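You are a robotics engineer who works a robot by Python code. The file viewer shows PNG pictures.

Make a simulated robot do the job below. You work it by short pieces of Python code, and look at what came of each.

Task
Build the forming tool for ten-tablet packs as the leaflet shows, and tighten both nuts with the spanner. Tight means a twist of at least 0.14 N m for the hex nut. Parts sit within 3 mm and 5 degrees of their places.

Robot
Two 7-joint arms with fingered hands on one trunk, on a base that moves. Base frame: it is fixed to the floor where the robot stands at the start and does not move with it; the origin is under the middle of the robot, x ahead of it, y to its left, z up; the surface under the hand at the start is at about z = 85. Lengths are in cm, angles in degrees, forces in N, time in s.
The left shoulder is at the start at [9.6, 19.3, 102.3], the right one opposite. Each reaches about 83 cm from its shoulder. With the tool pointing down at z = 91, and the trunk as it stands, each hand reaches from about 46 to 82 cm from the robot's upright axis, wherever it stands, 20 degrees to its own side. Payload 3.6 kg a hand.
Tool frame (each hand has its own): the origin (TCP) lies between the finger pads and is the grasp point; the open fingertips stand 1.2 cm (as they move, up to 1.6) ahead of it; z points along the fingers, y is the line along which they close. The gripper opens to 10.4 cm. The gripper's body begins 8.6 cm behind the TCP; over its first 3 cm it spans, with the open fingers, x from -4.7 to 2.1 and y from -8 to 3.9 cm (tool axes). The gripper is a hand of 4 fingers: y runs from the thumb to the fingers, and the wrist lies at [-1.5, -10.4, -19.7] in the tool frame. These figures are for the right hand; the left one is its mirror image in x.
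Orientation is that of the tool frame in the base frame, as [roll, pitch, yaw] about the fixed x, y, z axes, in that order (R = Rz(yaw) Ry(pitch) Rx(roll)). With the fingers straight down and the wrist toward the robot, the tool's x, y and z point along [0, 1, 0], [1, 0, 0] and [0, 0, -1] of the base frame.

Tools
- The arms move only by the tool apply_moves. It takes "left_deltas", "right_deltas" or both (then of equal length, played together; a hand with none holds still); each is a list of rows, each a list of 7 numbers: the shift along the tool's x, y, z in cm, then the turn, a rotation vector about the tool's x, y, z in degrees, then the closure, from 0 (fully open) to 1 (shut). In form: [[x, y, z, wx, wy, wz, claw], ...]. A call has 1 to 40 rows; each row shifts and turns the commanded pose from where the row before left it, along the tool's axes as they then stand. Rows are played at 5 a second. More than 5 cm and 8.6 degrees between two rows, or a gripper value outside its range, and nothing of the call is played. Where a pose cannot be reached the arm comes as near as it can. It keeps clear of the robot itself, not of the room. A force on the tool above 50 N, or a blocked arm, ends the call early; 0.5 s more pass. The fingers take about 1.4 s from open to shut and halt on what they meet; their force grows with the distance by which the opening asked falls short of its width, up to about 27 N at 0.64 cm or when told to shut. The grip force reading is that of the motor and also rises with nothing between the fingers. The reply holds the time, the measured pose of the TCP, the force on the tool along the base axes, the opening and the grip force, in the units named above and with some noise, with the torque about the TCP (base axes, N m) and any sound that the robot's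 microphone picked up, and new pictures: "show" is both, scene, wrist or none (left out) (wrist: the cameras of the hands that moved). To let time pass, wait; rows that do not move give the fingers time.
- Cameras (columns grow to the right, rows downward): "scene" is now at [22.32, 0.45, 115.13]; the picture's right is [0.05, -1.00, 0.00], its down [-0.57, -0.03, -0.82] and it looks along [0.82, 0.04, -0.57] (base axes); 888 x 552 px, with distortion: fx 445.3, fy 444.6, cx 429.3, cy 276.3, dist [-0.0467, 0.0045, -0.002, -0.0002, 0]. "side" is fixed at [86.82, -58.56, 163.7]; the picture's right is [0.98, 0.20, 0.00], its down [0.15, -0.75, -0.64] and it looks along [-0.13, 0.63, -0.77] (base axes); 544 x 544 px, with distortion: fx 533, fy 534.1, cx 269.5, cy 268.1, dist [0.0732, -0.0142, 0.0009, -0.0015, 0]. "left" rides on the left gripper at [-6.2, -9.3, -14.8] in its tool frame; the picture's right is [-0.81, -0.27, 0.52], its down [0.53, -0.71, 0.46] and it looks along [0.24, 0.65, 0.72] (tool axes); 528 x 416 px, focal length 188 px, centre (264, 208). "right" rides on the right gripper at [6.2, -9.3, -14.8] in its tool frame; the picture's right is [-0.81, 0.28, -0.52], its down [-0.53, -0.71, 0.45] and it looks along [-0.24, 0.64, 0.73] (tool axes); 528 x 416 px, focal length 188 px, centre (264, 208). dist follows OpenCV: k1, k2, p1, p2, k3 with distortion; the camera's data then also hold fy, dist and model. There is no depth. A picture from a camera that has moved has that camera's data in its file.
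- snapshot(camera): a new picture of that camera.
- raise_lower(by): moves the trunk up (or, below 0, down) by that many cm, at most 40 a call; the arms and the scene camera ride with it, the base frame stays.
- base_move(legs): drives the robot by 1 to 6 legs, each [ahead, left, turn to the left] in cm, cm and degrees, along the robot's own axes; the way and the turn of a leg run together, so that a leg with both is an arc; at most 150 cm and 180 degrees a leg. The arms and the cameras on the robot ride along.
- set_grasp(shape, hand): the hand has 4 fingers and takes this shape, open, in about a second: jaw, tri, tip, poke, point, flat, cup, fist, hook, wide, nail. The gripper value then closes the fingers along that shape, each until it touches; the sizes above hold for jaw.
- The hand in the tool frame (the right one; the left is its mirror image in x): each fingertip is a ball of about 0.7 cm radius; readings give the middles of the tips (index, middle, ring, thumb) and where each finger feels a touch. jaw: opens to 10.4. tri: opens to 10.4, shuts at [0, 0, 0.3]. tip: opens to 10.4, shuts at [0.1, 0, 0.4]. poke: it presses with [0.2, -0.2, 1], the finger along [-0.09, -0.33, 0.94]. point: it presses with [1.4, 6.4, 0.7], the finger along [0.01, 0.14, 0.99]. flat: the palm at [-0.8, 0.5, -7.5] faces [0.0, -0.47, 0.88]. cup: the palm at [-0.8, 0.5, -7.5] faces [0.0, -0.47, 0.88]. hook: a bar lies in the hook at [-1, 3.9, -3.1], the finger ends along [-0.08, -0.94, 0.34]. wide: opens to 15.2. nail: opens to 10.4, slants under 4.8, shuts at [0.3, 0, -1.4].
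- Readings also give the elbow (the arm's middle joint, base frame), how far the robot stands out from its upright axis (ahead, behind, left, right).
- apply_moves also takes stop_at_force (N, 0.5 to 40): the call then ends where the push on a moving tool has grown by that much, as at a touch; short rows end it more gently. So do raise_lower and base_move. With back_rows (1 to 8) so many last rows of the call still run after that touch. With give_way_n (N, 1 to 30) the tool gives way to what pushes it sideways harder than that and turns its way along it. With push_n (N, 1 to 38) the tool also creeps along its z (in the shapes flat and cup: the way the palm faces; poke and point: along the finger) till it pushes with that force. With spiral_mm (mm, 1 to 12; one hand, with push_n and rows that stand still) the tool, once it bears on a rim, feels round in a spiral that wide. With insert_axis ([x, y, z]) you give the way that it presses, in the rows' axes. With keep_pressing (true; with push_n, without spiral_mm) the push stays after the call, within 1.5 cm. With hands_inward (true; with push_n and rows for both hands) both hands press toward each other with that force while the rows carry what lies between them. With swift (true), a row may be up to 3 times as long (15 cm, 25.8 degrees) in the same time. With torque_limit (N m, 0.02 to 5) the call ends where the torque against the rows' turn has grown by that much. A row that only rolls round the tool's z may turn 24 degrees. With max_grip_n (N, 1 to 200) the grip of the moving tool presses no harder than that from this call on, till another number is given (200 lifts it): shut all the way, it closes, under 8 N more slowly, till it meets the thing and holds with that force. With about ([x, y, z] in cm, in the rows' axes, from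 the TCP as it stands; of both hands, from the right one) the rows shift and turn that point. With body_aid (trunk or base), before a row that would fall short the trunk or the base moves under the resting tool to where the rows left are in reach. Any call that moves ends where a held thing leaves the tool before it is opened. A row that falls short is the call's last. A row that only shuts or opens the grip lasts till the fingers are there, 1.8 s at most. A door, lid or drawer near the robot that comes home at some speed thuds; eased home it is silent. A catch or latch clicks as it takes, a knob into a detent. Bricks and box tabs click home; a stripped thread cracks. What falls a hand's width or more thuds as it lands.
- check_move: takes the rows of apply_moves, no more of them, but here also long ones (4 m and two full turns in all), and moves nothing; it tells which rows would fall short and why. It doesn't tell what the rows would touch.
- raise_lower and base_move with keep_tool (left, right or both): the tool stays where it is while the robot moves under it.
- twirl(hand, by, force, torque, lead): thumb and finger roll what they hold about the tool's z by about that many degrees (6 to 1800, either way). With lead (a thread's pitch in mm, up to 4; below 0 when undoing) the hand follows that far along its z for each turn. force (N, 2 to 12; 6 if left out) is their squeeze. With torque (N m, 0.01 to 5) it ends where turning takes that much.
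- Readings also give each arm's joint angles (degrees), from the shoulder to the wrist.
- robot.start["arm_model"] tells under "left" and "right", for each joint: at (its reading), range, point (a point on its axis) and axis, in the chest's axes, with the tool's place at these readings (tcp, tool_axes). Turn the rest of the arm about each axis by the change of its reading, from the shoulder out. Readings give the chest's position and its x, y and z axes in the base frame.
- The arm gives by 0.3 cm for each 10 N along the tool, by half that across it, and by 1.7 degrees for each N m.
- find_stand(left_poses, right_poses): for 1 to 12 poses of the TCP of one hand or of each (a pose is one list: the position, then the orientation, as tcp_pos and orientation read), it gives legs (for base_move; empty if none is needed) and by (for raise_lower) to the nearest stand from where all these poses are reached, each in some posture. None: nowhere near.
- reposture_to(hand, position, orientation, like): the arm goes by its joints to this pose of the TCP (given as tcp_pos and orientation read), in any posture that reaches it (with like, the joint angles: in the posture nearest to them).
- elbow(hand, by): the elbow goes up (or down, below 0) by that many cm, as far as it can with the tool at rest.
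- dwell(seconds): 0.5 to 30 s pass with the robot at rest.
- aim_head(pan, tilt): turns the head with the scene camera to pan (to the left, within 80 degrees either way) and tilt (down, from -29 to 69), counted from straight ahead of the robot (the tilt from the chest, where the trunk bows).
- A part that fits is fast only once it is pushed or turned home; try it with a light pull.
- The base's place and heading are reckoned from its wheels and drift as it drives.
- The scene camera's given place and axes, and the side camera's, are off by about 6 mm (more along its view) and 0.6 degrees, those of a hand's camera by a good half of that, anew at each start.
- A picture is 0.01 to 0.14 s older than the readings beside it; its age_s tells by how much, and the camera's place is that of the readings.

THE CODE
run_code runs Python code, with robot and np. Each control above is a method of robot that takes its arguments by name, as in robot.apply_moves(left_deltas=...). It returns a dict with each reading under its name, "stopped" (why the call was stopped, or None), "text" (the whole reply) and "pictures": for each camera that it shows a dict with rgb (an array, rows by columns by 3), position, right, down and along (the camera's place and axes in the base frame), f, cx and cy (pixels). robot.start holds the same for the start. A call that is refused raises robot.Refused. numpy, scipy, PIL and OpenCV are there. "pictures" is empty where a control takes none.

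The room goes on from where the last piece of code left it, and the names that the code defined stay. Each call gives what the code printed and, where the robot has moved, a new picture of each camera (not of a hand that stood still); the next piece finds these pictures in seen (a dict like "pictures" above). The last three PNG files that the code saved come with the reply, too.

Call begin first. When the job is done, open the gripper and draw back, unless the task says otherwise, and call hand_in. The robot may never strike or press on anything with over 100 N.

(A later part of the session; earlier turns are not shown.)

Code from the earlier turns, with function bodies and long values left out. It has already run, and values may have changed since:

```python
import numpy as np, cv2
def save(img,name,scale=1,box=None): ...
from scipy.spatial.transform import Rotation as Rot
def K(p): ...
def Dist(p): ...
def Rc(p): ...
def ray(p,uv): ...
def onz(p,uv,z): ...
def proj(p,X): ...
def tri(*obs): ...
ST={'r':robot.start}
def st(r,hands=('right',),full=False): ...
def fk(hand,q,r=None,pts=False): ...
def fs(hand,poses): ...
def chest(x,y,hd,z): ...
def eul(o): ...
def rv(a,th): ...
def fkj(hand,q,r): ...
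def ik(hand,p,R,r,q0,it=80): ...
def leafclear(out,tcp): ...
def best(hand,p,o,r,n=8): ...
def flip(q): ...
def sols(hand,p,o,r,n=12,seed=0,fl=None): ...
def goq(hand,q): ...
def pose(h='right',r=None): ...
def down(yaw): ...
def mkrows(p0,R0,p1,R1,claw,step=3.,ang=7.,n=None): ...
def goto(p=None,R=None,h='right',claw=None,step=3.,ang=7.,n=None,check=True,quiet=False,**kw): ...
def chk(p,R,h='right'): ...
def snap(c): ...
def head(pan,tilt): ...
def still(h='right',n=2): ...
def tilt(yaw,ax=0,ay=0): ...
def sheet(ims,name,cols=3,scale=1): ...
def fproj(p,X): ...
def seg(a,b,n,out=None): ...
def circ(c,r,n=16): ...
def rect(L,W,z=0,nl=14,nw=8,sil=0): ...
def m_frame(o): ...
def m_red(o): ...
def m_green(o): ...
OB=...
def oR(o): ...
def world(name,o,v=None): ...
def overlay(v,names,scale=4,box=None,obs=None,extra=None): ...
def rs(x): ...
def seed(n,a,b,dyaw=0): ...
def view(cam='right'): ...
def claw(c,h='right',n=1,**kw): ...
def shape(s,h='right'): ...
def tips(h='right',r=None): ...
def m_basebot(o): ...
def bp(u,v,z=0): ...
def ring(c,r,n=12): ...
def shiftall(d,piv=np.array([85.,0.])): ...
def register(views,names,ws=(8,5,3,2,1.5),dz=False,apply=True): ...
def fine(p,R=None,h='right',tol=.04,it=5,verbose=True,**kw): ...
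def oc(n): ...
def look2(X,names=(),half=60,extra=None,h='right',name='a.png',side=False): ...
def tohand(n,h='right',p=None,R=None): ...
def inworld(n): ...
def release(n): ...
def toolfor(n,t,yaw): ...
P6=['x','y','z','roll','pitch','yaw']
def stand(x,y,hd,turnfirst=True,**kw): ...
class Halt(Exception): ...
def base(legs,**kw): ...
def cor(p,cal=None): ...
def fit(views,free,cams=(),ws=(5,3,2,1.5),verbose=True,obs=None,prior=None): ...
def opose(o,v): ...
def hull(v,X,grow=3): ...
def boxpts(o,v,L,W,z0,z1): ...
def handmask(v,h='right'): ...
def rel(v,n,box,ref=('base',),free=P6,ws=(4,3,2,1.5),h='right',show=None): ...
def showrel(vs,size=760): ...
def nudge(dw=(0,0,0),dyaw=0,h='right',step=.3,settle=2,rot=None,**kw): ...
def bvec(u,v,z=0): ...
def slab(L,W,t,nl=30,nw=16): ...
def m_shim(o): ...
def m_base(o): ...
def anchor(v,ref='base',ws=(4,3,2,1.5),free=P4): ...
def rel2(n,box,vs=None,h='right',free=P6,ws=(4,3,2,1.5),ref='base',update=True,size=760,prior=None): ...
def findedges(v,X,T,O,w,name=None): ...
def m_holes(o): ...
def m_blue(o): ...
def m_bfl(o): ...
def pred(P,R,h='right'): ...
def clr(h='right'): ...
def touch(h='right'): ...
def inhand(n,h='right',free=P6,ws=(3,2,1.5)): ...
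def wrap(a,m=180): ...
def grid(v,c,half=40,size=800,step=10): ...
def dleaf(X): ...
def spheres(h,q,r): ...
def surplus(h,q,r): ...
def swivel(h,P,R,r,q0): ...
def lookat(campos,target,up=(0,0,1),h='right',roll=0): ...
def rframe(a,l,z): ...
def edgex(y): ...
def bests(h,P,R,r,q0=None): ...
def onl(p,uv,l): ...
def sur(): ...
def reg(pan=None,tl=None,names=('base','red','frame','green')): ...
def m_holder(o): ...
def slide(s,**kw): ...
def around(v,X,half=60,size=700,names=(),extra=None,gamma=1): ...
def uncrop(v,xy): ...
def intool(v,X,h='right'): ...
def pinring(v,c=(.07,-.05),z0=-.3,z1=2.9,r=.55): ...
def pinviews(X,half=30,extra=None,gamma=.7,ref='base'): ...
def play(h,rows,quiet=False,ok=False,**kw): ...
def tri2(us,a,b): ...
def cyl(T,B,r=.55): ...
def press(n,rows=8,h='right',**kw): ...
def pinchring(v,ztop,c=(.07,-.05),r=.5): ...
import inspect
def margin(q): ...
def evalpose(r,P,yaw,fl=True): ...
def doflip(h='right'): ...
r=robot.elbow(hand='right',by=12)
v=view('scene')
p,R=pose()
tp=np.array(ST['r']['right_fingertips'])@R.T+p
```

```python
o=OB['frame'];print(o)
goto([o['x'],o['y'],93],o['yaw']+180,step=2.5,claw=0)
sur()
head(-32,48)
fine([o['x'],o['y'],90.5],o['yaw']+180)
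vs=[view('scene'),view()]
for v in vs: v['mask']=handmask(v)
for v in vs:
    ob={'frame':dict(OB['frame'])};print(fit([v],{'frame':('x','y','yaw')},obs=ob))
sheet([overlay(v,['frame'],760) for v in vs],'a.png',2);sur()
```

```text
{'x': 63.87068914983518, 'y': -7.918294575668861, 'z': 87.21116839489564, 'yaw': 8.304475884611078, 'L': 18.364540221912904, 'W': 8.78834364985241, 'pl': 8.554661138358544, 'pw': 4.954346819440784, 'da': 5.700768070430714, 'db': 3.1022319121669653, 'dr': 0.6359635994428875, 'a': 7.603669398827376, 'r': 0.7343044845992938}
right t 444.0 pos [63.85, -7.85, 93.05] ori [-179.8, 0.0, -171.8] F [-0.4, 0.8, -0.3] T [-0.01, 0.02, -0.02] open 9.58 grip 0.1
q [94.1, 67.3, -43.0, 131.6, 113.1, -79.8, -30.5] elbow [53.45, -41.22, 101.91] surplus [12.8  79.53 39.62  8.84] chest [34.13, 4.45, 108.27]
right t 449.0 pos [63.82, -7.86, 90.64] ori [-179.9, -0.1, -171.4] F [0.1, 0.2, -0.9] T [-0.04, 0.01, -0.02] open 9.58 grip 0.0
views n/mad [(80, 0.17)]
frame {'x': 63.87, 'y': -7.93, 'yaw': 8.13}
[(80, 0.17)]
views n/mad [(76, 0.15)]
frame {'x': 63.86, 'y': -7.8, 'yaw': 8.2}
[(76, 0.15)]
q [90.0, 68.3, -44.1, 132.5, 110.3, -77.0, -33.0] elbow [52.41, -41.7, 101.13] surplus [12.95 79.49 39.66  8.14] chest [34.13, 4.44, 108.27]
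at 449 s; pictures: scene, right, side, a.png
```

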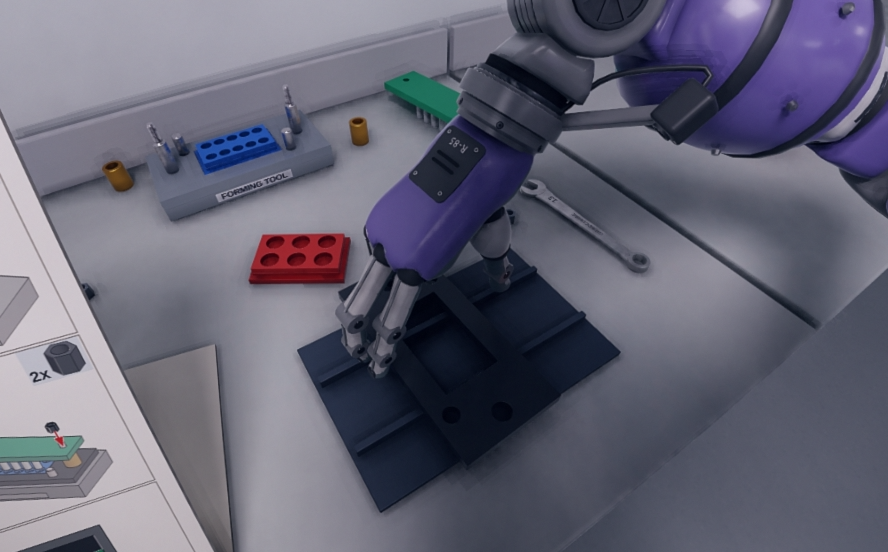

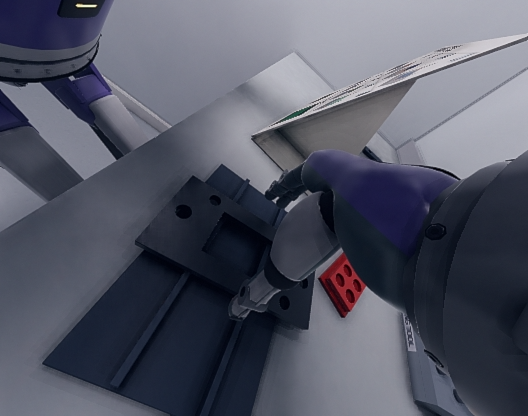

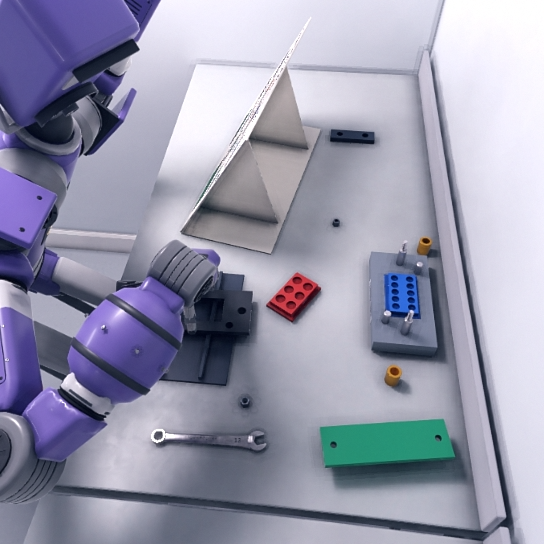

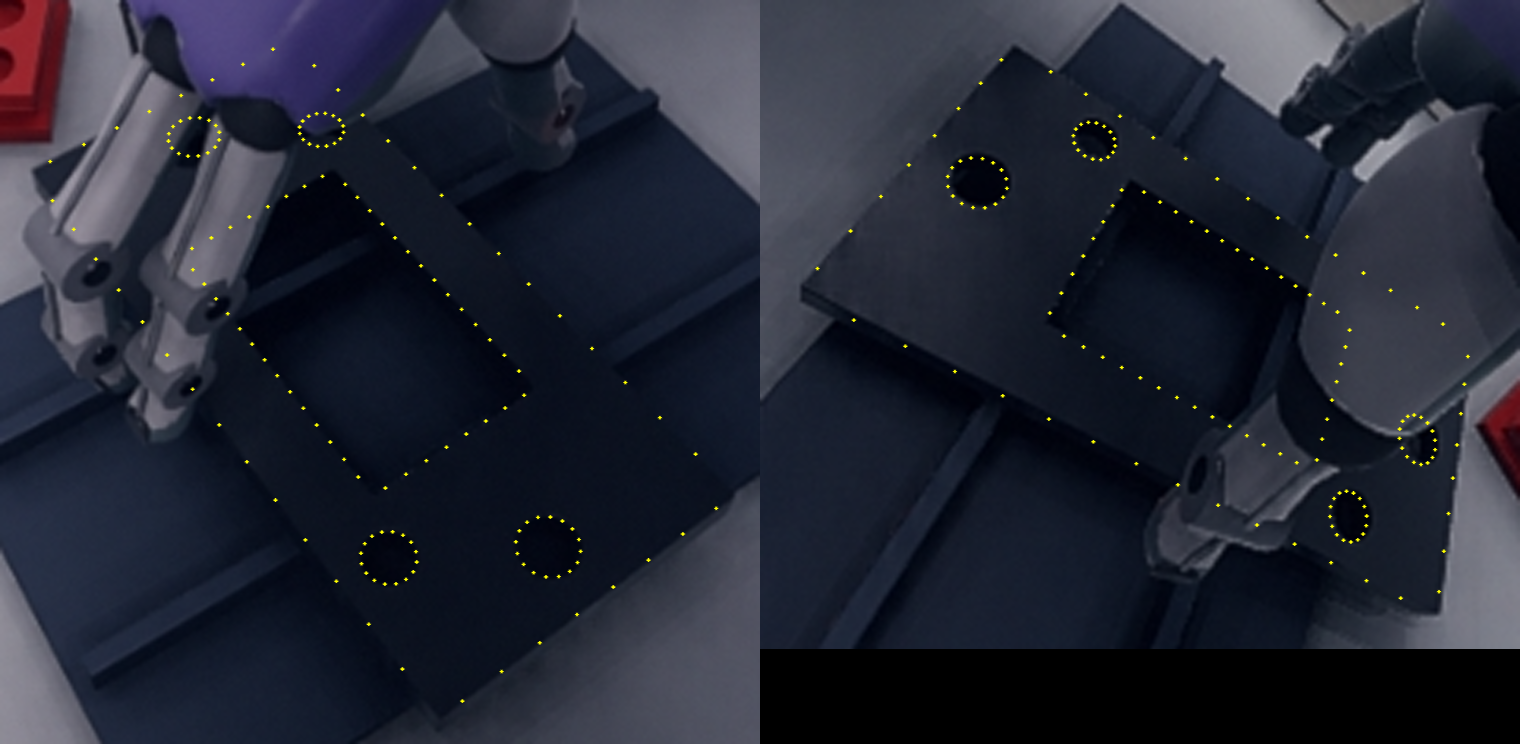

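```python
r=robot.elbow(hand='right',by=8);ST['r']=r;sur()
claw(0,n=3);touch()
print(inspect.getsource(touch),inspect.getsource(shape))
```

```text
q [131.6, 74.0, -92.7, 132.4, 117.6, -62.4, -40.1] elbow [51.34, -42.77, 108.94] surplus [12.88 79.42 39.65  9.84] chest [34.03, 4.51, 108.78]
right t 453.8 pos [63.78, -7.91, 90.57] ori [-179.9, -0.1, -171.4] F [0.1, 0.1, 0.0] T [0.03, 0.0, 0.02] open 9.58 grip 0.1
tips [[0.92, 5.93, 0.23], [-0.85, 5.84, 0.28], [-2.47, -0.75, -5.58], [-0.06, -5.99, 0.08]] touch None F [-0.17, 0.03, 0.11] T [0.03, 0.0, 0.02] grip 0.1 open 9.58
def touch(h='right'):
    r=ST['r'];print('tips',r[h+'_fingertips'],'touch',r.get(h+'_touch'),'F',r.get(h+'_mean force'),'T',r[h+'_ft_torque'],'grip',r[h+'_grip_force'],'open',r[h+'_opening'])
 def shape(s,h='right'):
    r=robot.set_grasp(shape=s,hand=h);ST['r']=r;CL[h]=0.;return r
at 454 s; pictures: scene, side
```

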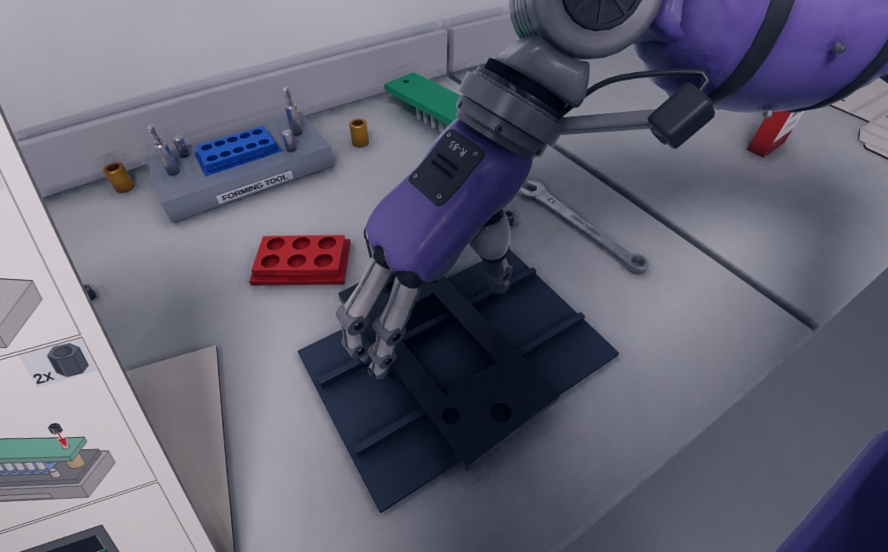

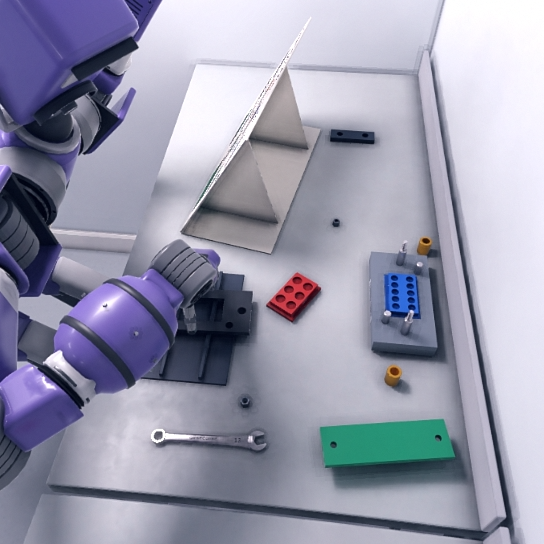

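```python
OB['frame'].update(x=63.86,y=-7.86,yaw=8.17);o=OB['frame']
fine([o['x'],o['y'],89.0],o['yaw']+180,it=2)
nudge([0,0,87.0-pose()[0][2]],step=.3,stop_at_force=3)
fine([o['x'],o['y'],87.0],o['yaw']+180,it=2,stop_at_force=3)
claw(.1,n=2,max_grip_n=20);touch()
claw(1,n=3,max_grip_n=20);touch()
claw(1,n=3);touch()
vs=[view('scene'),view()]
sheet([overlay(dict(v,rgb=np.clip((v['rgb']/255.)**.6*255,0,255).astype(np.uint8)),['frame'],760) for v in vs],'a.png',2);sur()
```

```text
right t 457.4 pos [63.98, -7.87, 88.93] ori [179.7, 0.1, -171.6] F [-1.1, -0.5, 0.8] T [-0.02, -0.01, 0.02] open 9.58 grip 0.0
right t 459.4 pos [63.99, -7.86, 87.05] ori [179.7, 0.1, -171.6] F [0.5, -0.5, -0.1] T [0.03, -0.01, -0.02] open 9.58 grip 0.1
right t 461.2 pos [64.0, -7.71, 86.9] ori [179.9, 0.0, -171.8] F [0.2, 0.6, -0.1] T [0.03, 0.02, -0.01] open 9.58 grip 0.0
right t 462.2 pos [64.0, -7.72, 86.91] ori [179.9, 0.0, -171.8] F [-0.5, 0.4, -1.1] T [0.02, -0.03, 0.0] open 9.45 grip 0.0
tips [[0.9, 5.39, 0.4], [-0.89, 5.31, 0.39], [-2.47, -0.75, -5.58], [0.02, -5.2, 0.39]] touch [[0.9, 4.57, -0.49], None, None, None] F [0.03, -0.26, 0.13] T [0.02, -0.03, 0.0] grip 0.0 open 9.45
right t 463.8 pos [64.01, -7.74, 86.89] ori [-179.7, 0.0, -171.9] F [-0.3, -0.7, -0.7] T [-0.14, -0.02, 0.01] open 8.68 grip 20.2
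tips [[0.87, 5.1, 0.52], [-0.77, 5.01, 0.41], [-2.47, -0.63, -6.38], [0.06, -4.78, 0.3]] touch [[0.92, 4.49, -0.62], [-0.79, 4.54, 0.45], None, [-0.06, -4.31, 0.07]] F [0.14, -0.07, 0.01] T [-0.14, -0.02, 0.01] grip 20.2 open 8.68
right t 464.5 pos [64.0, -7.74, 86.9] ori [-179.8, 0.0, -171.8] F [0.6, -0.6, -0.4] T [-0.07, -0.02, 0.02] open 8.68 grip 20.0
tips [[0.81, 5.06, 0.5], [-0.85, 5.05, 0.36], [-2.62, -0.48, -6.46], [0.06, -4.78, 0.3]] touch [[0.88, 4.43, -0.6], [-0.95, 4.52, 0.42], None, [-0.01, -4.29, 0.07]] F [-0.22, -0.1, 0.18] T [-0.07, -0.02, 0.02] grip 20.0 open 8.68
q [132.2, 73.7, -100.0, 132.6, 113.7, -57.4, -41.7] elbow [51.74, -42.39, 108.58] surplus [13.16 79.27 39.55  6.13] chest [34.09, 4.58, 108.24]
at 465 s; pictures: scene, right, side, a.png
```

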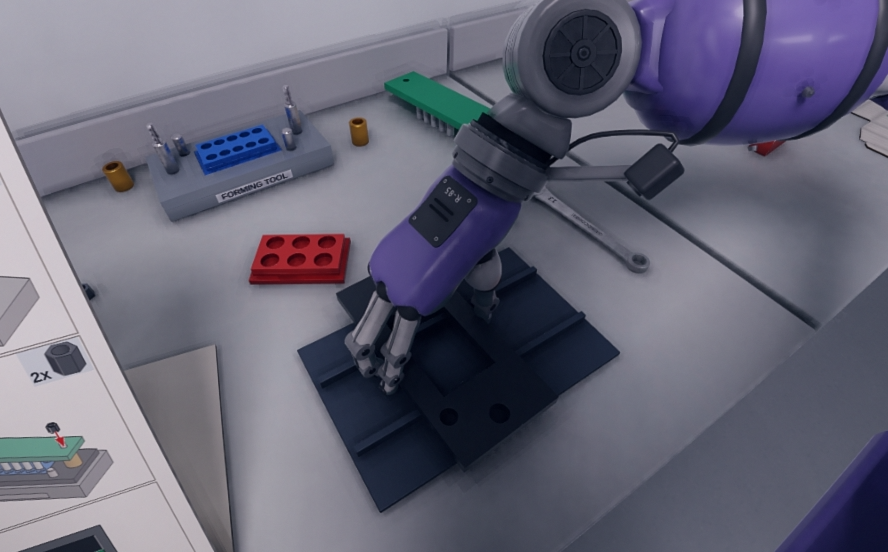

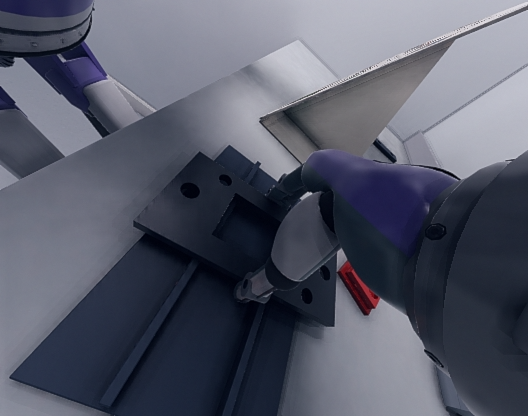

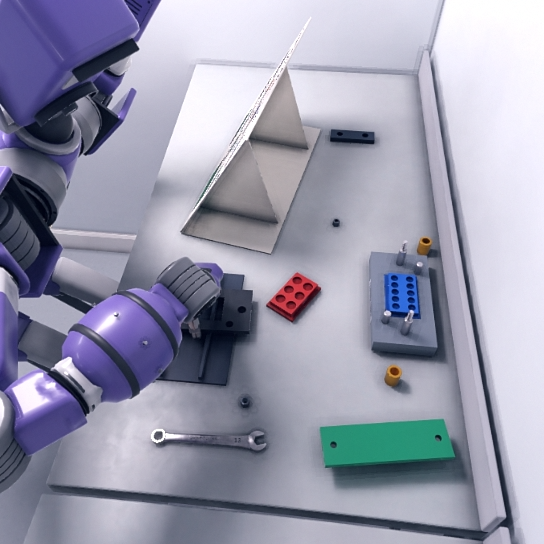

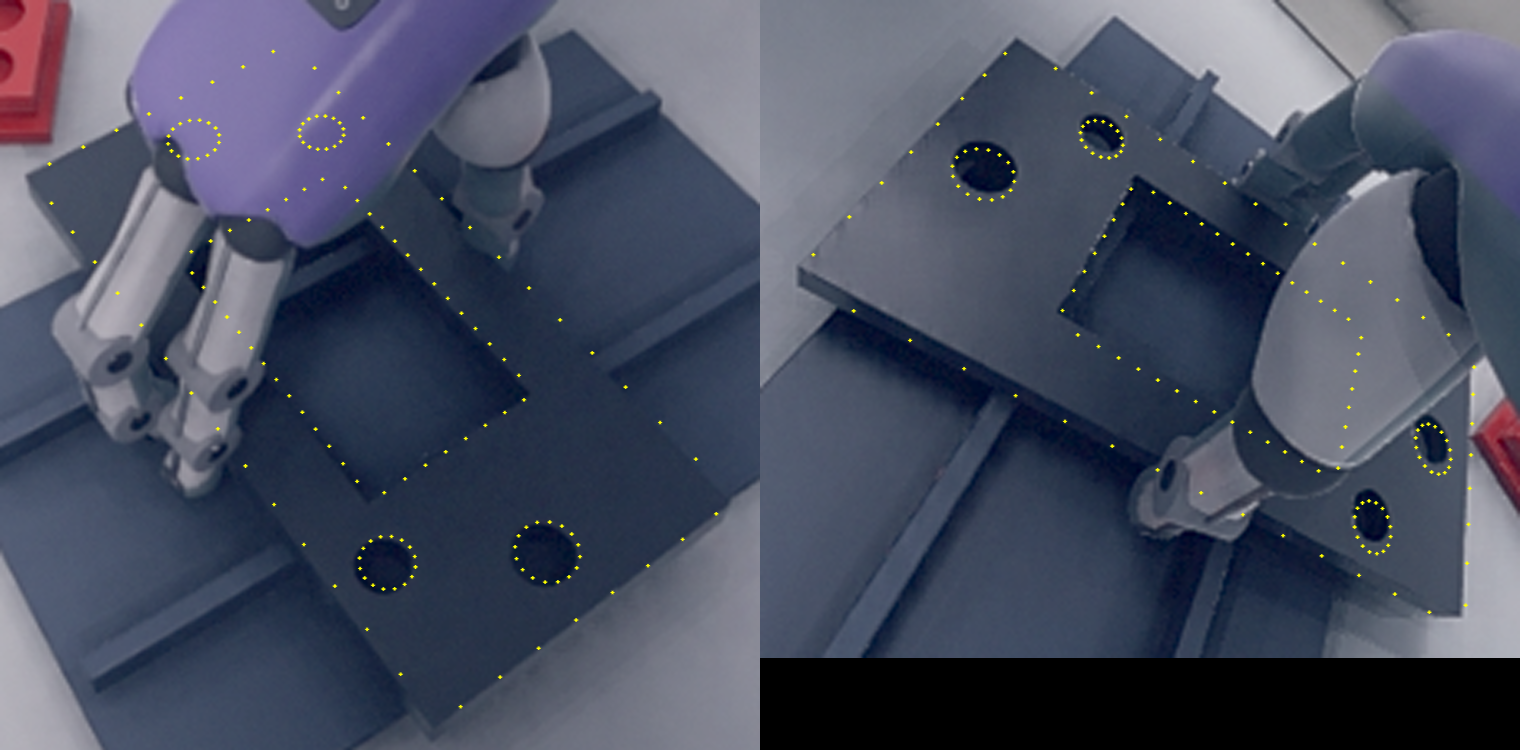

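```python
def inh(n,free=P6,h='right',scene=True,show=True,prior=None):
    vs=[view(h)]+([view('scene')] if scene else [])
    for v in vs: v['mask']=handmask(v,h)
    q=fit(vs,{n:free},verbose=False,prior=prior or dict(roll=.1,pitch=.1));print(n,{k:round(OB[n][k],2) for k in P6},q)
    if show: sheet([overlay(dict(v,rgb=np.clip((v['rgb']/255.)**.6*255,0,255).astype(np.uint8)),[n],760) for v in vs],'a.png',2)
    return vs
tohand('frame');inh('frame',show=False)
nudge([0,0,.7],step=.2);touch();inh('frame',show=False)
still(n=10);touch();inh('frame',show=False)
still(n=10);touch();vs=inh('frame')
```

```text
frame {'x': 0.21, 'y': 0.07, 'z': -0.39, 'roll': -179.94, 'pitch': -0.06, 'yaw': -180.02} [(67, 0.17), (63, 0.22)]
right t 465.9 pos [64.04, -7.81, 87.63] ori [-180.0, 0.0, -171.9] F [0.3, -0.5, -2.7] T [0.03, 0.0, -0.01] open 8.68 grip 19.8
tips [[0.81, 5.06, 0.5], [-0.85, 5.05, 0.36], [-2.58, -0.46, -6.55], [0.01, -4.69, 0.35]] touch [[0.91, 4.47, -0.55], [-0.89, 4.52, 0.38], None, [0.01, -4.29, 0.16]] F [-0.25, 0.07, -3.06] T [0.03, 0.0, -0.01] grip 19.8 open 8.68
frame {'x': 0.21, 'y': 0.25, 'z': -0.45, 'roll': -179.83, 'pitch': 0.66, 'yaw': -180.01} [(65, 0.11), (62, 0.13)]
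tips [[0.8, 5.23, 0.49], [-0.85, 5.05, 0.36], [-2.58, -0.46, -6.55], [-0.09, -4.68, 0.32]] touch [[0.88, 4.48, -0.53], [-0.89, 4.6, 0.39], None, [0.03, -4.17, 0.1]] F [0.03, -0.04, -2.98] T [-0.01, -0.02, 0.01] grip 19.9 open 8.7
frame {'x': 0.19, 'y': 0.26, 'z': -0.46, 'roll': -179.82, 'pitch': 1.07, 'yaw': -180.37} [(68, 0.17), (61, 0.16)]
tips [[0.8, 5.23, 0.49], [-0.85, 5.05, 0.36], [-2.58, -0.46, -6.55], [-0.09, -4.68, 0.32]] touch [[0.74, 4.56, -0.52], [-0.89, 4.52, 0.37], None, [0.04, -4.18, 0.09]] F [-0.02, 0.06, -3.12] T [-0.03, -0.01, 0.0] grip 20.1 open 8.75
frame {'x': 0.18, 'y': 0.29, 'z': -0.44, 'roll': -180.14, 'pitch': -0.27, 'yaw': -180.36} [(71, 0.13), (62, 0.19)]
at 470 s; pictures: scene, right, side, a.png
```

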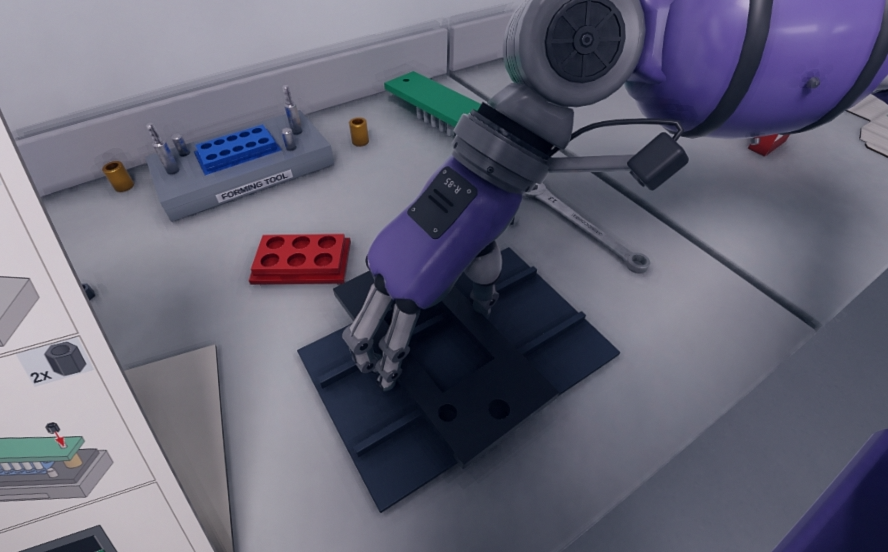

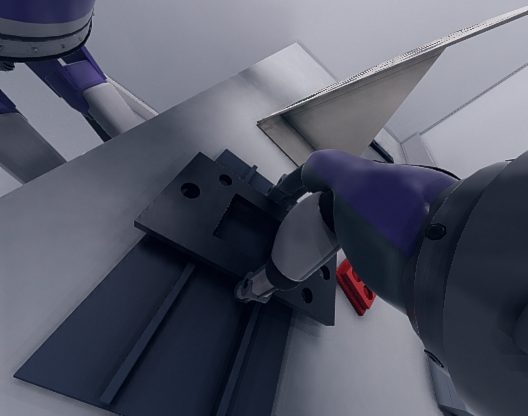

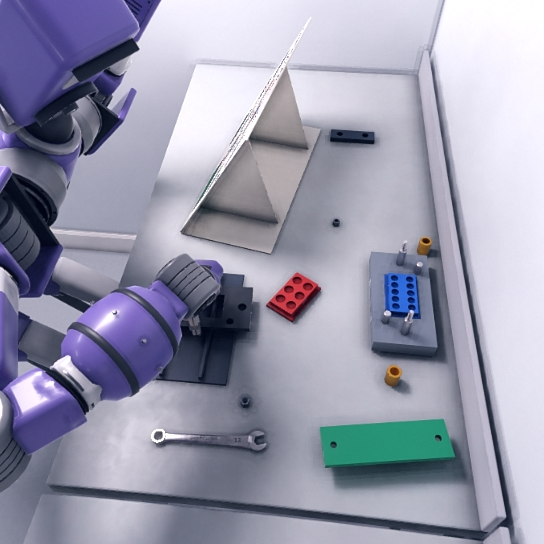

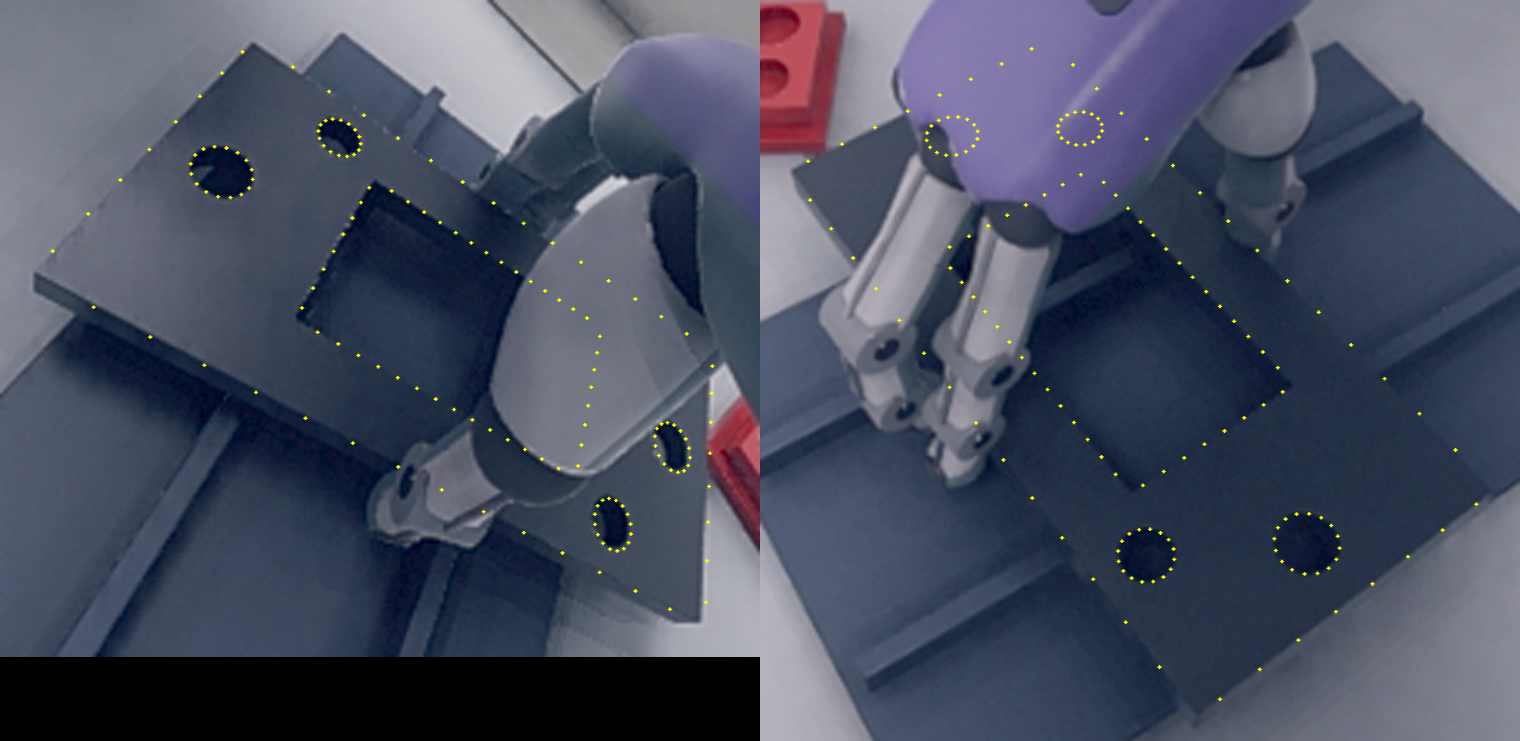

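```python
p,R=pose()
goto([p[0],p[1],89.8],step=.8)
head(-18,36)
goto([74,-7,89.8],150,step=1.2,ang=4);touch()
goto([84,-2,90],OB['base']['yaw'],step=1.2,ang=4);touch();sur()
vs=inh('frame')
```

```text
right t 470.9 pos [63.9, -7.72, 89.85] ori [-180.0, 0.0, -171.9] F [0.4, 0.6, -3.0] T [0.0, -0.03, 0.03] open 8.75 grip 20.0
right t 474.5 pos [74.05, -7.06, 89.9] ori [179.6, 0.1, 150.1] F [0.3, 0.3, -3.6] T [-0.02, 0.01, 0.0] open 8.73 grip 20.3
tips [[0.92, 5.15, 0.52], [-0.85, 5.05, 0.36], [-2.58, -0.46, -6.55], [-0.09, -4.68, 0.32]] touch [[0.87, 4.61, -0.46], [-0.88, 4.6, 0.4], None, [0.05, -4.18, 0.05]] F None T [-0.02, 0.01, 0.0] grip 20.3 open 8.73
right t 477.6 pos [84.02, -1.97, 89.95] ori [179.8, 0.3, 94.8] F [-1.0, -0.5, -4.1] T [-0.01, -0.01, -0.01] open 8.78 grip 20.6
tips [[0.97, 5.32, 0.55], [-0.85, 5.05, 0.36], [-2.58, -0.46, -6.55], [-0.02, -4.71, 0.37]] touch [[0.89, 4.64, -0.42], [-0.91, 4.55, 0.45], None, [0.0, -4.18, 0.11]] F None T [-0.01, -0.01, -0.01] grip 20.6 open 8.78
q [135.8, 42.9, -100.2, 114.0, 60.6, -74.2, 77.4] elbow [63.69, -31.16, 112.06] surplus [ 6.33 70.89 21.31  9.17] chest [34.09, 4.47, 108.56]
frame {'x': 0.24, 'y': 0.2, 'z': -0.22, 'roll': -180.01, 'pitch': 1.45, 'yaw': -180.49} [(68, 0.45), (108, 0.28)]
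at 478 s; pictures: scene, right, side, a.png
```

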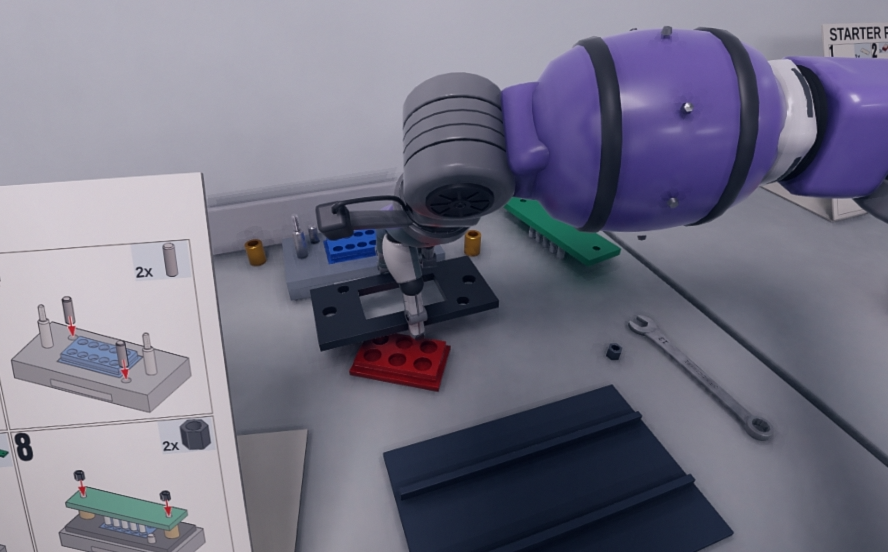

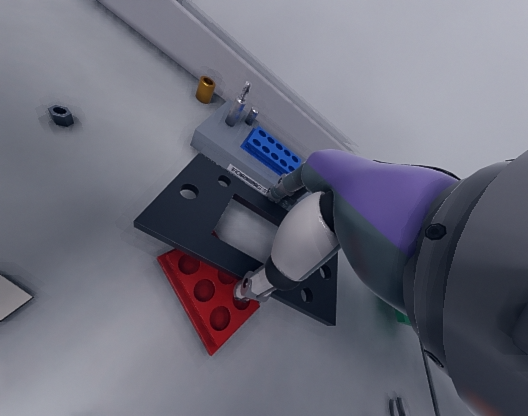

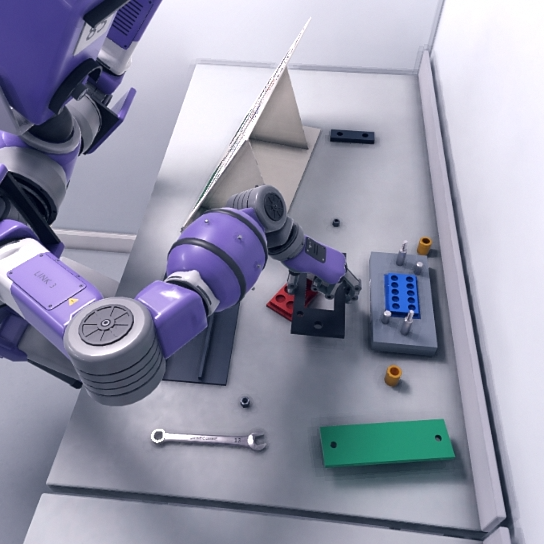

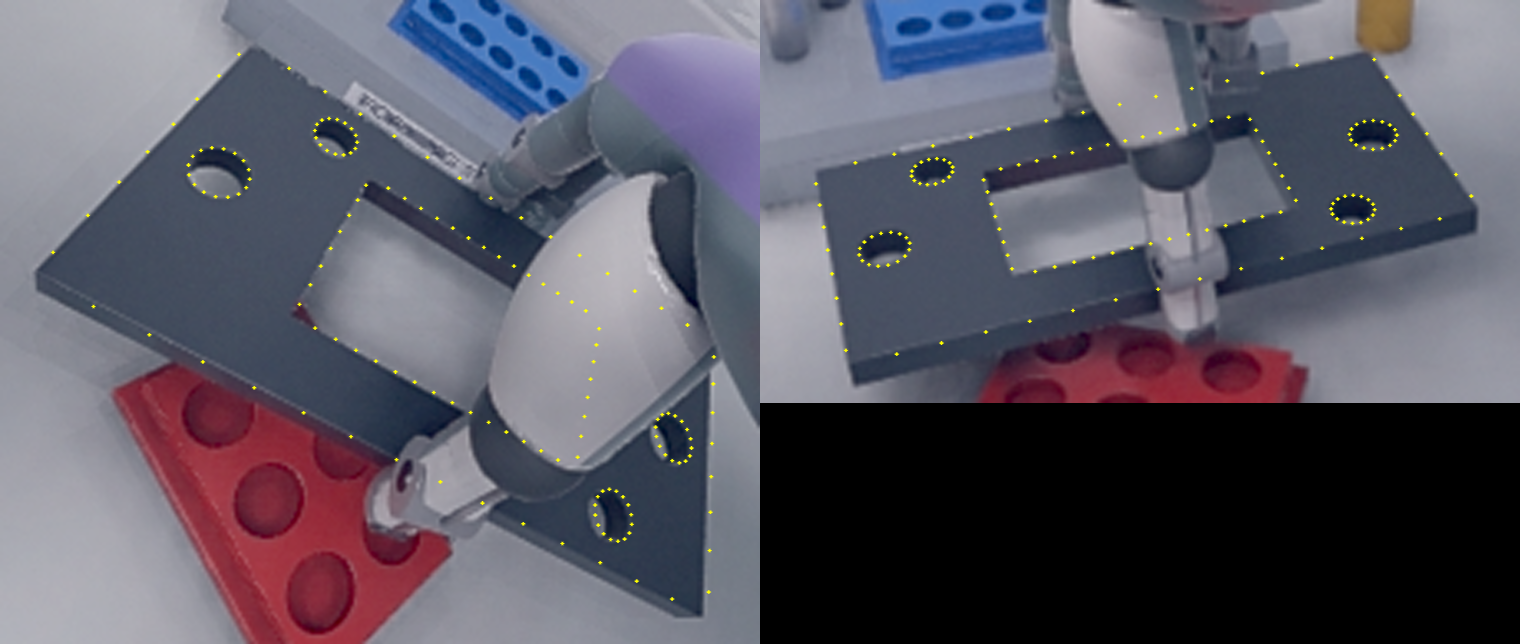

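```python
B=OB['base'];print(B)
P,R=toolfor('frame',bp(0,0,7.9),B['yaw']);print(P,Rot.from_matrix(R).as_euler('xyz',degrees=True))
goto([88,0,P[2]],step=1.2);touch()
goto(P,down(B['yaw']),step=1.2);still(n=2);touch();sur()
FB=(18.4,8.8,0,-.95)
d,e=rel2('frame',FB)
```

```text
{'x': 98.61283720645346, 'y': 1.3531001631251875, 'z': 87.81653088867782, 'yaw': 95.13587172632197, 'L': 19.97166299954141, 'W': 10.457488054168788, 'pl': 9.273103029424197, 'pw': 5.883491470476962, 'da': 5.694237503548189, 'db': 3.0998425589558907, 'dr': 0.5947572521426665}
[98.8   1.61 95.49] [180.    -1.45 -85.35]
right t 479.2 pos [88.08, -0.0, 95.39] ori [-179.9, 0.3, 94.9] F [-0.2, 0.2, -2.0] T [-0.02, 0.02, 0.0] open 8.78 grip 20.1
tips [[0.97, 5.32, 0.55], [-0.85, 5.05, 0.36], [-2.58, -0.46, -6.55], [-0.02, -4.71, 0.37]] touch [[0.91, 4.66, -0.37], [-0.91, 4.59, 0.42], None, [-0.05, -4.23, 0.1]] F None T [-0.02, 0.02, 0.0] grip 20.1 open 8.78
right t 481.7 pos [98.78, 1.49, 95.46] ori [-179.9, 0.3, 95.0] F [0.2, -0.1, -3.8] T [0.0, -0.01, -0.01] open 8.78 grip 20.3
tips [[0.97, 5.32, 0.55], [-0.85, 5.05, 0.36], [-2.58, -0.46, -6.55], [-0.02, -4.71, 0.37]] touch [[0.91, 4.64, -0.42], [-0.95, 4.65, 0.45], None, [-0.08, -4.27, 0.01]] F [0.04, 0.17, -2.85] T [-0.01, 0.04, -0.01] grip 19.9 open 8.78
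q [135.4, 22.2, -95.4, 66.9, 72.5, -67.7, 49.6] elbow [67.72, -20.82, 113.11] surplus [13.78 68.79  6.33 14.72] chest [34.04, 4.46, 108.55]
rel [ 0.48 -0.5   7.84] [ -0.15  -2.81 179.83] [(112, 0.19), (69, 0.23)] [(array([ 0.06, -0.01,  0.01]), -0.19, [(125, 0.24)]), (array([ 0.04, -0.01, -0.04]), 0.17, [(21, 0.04)])]
  in hand {'x': 0.35, 'y': 0.36, 'z': -0.18, 'roll': 179.85, 'pitch': 2.51, 'yaw': 179.86}
at 482 s; pictures: scene, right, side, a.png
```

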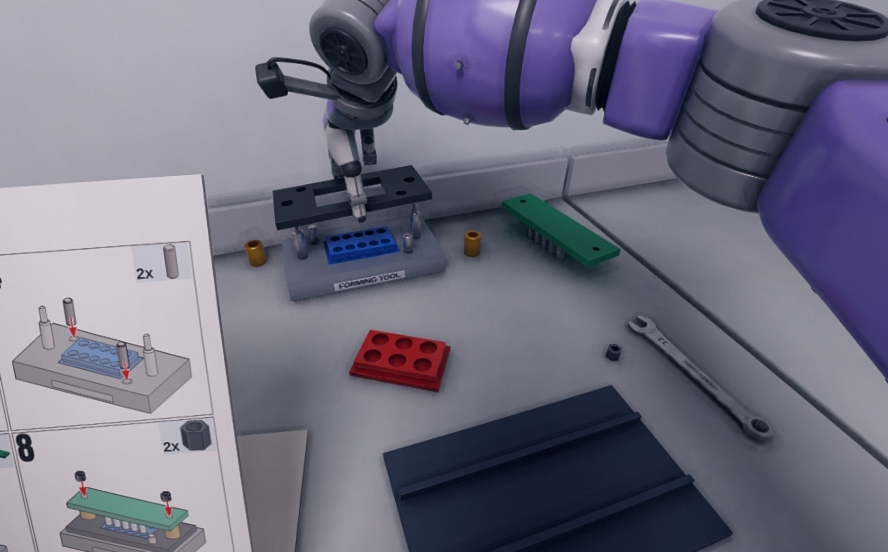

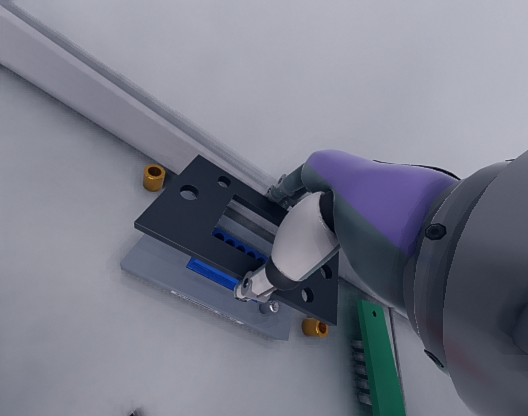

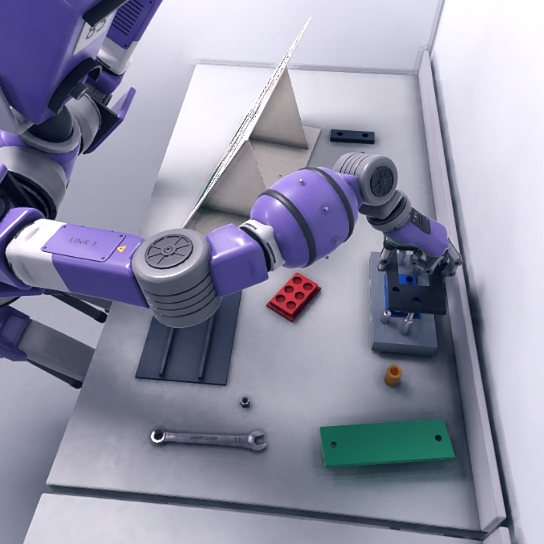

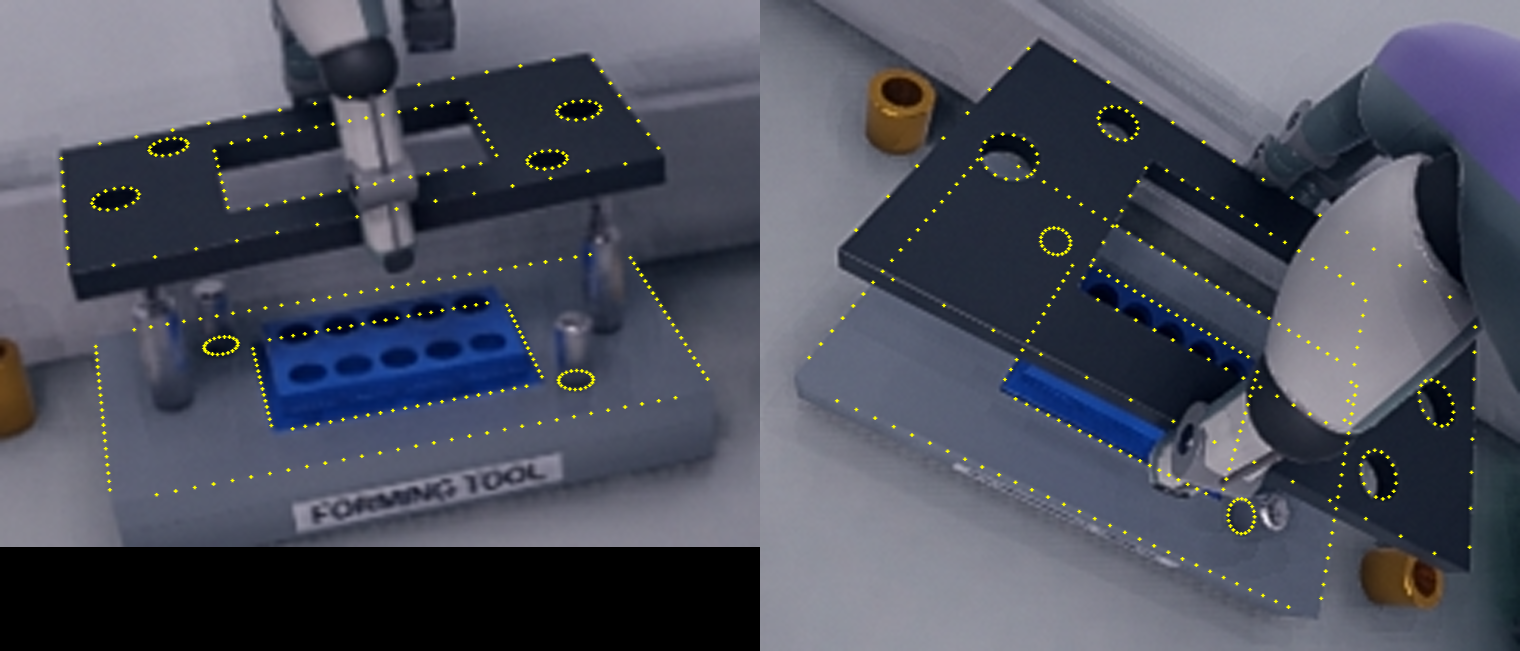

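```python
def turn180(n):
    o=OB[n];e=Rot.from_matrix(oR(o)@eul([0,0,180])).as_euler('xyz',degrees=True);o.update(roll=float(e[0]),pitch=float(e[1]),yaw=float(e[2]))
turn180('frame')
def servo(d,e,z,uv=(0,0),gain=1.,tiltgain=1.,h='right',step=.3,**kw):
    # d,e: measured pose of the held part in base axes -> move so that it is at (uv,z), level
    Rb=oR(OB['base']);c=bp(*d);p,R=pose(h)
    Rrel=eul([e[0]*tiltgain,e[1]*tiltgain,e[2]]);dR=Rb@Rrel.T@Rb.T
    tgt=bp(d[0]+(uv[0]-d[0])*gain,d[1]+(uv[1]-d[1])*gain,z)
    p1=tgt+dR@(p-c)
    return nudge(p1-p,rot=dR,step=step,h=h,**kw)
d,e=rel2('frame',FB,vs=None)
servo(d,e,7.3,stop_at_force=2)
d,e=rel2('frame',FB);touch()
```

```text
rel [ 0.48 -0.5   7.83] [ 0.15  2.83 -0.19] [(112, 0.18), (69, 0.22)] [(array([ 0.04, -0.01,  0.02]), -0.21, [(126, 0.25)]), (array([ 0.04, -0.  , -0.04]), 0.22, [(21, 0.03)])]
  in hand {'x': 0.35, 'y': 0.36, 'z': -0.17, 'roll': -179.85, 'pitch': -2.53, 'yaw': -0.17}
right t 483.4 pos [98.31, 1.17, 94.88] ori [179.7, -2.7, 95.4] F [0.7, -0.7, -2.7] T [0.0, 0.0, 0.0] open 8.78 grip 20.0
rel [-0.01 -0.02  7.34] [ 0.01 -0.15  0.22] [(113, 0.19), (64, 0.21)] [(array([0.03, 0.02, 0.04]), -0.3, [(133, 0.19)]), (array([ 0.03, -0.08, -0.04]), 0.34, [(18, 0.03)])]
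  in hand {'x': 0.07, 'y': 0.36, 'z': -0.23, 'roll': -179.68, 'pitch': -2.55, 'yaw': -0.31}
tips [[0.97, 5.32, 0.55], [-0.85, 5.05, 0.36], [-2.58, -0.46, -6.55], [-0.02, -4.71, 0.37]] touch [[0.91, 4.58, -0.38], [-0.87, 4.56, 0.38], None, [-0.03, -4.16, 0.15]] F [0.04, -0.08, -2.93] T [0.0, 0.0, 0.0] grip 20.0 open 8.78
at 483 s; pictures: scene, right, side, a.png
```

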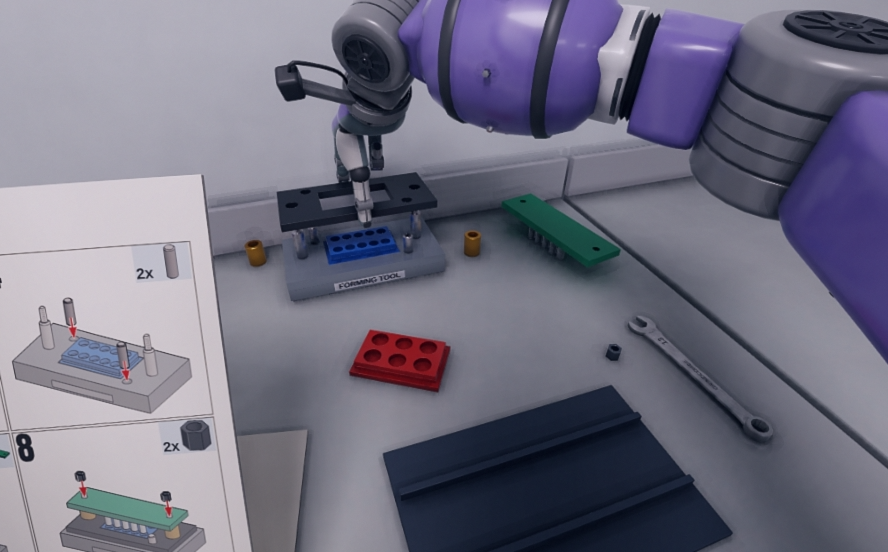

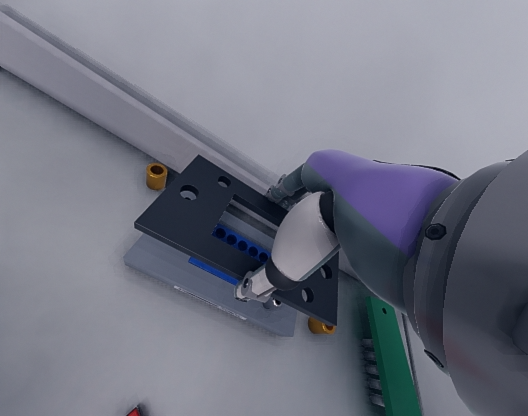

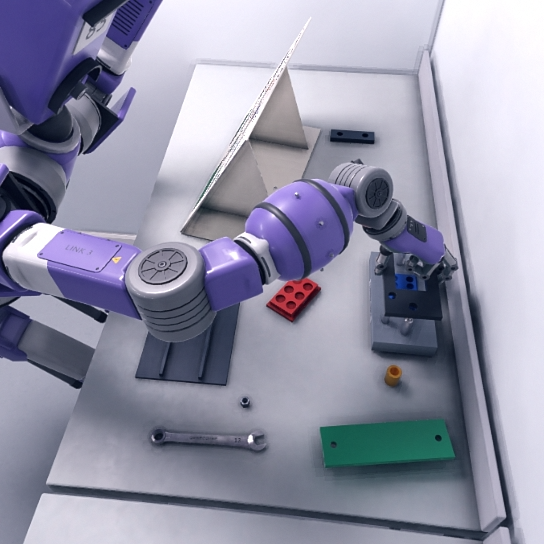

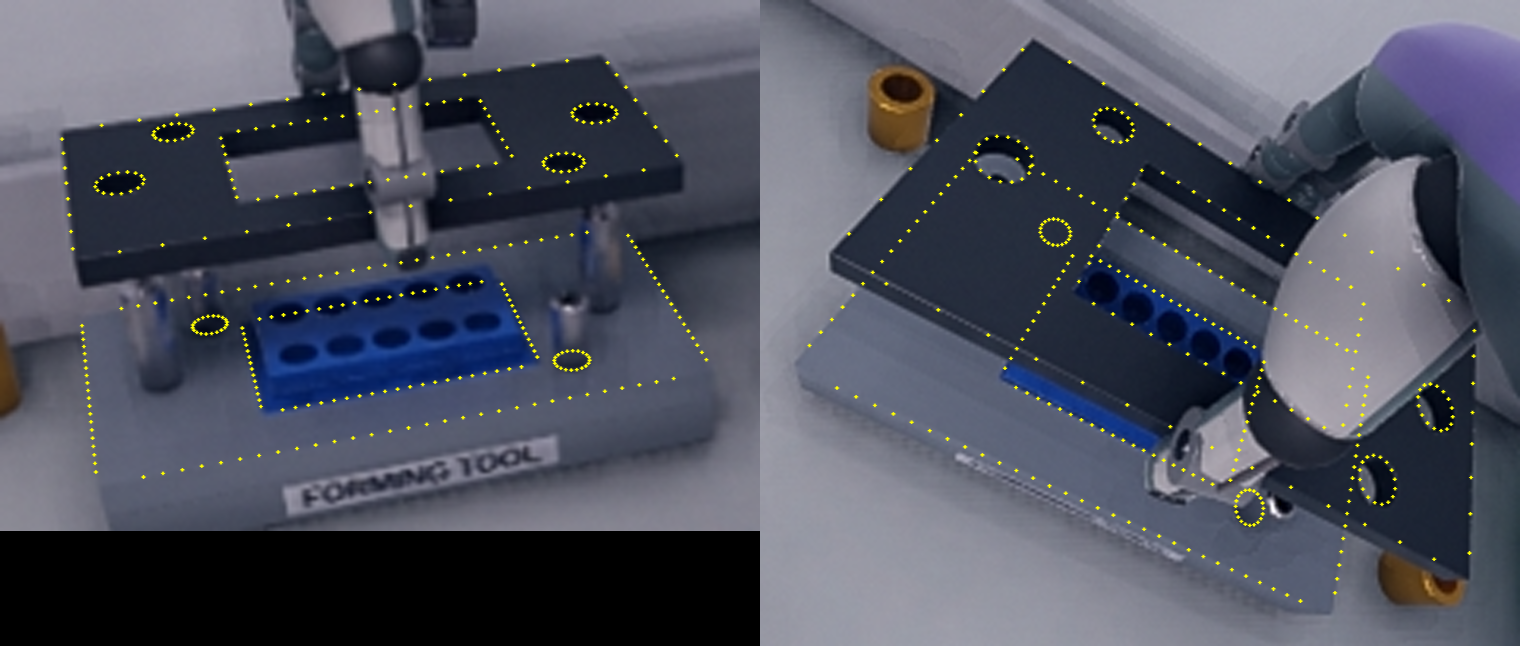

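```python
servo(d,e,5.0,stop_at_force=1.8,step=.2,ok=True)
d,e=rel2('frame',FB);touch()
```

```text
right t 486.3 pos [98.34, 1.1, 92.73] ori [179.7, -2.7, 95.4] F [-0.3, 0.3, -3.1] T [-0.04, 0.01, -0.02] open 8.93 grip 20.4
rel [  0.05 -17.05   4.96] [0.68 0.65 0.93] [(3, 1.51), (57, 0.15)] [(array([ 0.09, -0.01,  0.02]), -0.67, [(74, 0.19)]), (array([-17.06,  -1.5 ,  -0.  ]), 0.03, [])]
  in hand {'x': 0.33, 'y': 0.22, 'z': -0.03, 'roll': -178.98, 'pitch': -3.34, 'yaw': -0.71}
tips [[0.97, 5.32, 0.55], [-0.87, 4.98, 0.54], [-2.58, -0.46, -6.55], [-0.07, -4.68, 0.29]] touch [[0.82, 4.61, -0.33], [-0.89, 4.64, 0.47], None, [-0.04, -4.21, 0.23]] F [0.06, -0.28, -2.94] T [-0.04, 0.01, -0.02] grip 20.4 open 8.93
at 486 s; pictures: scene, right, side, a.png
```

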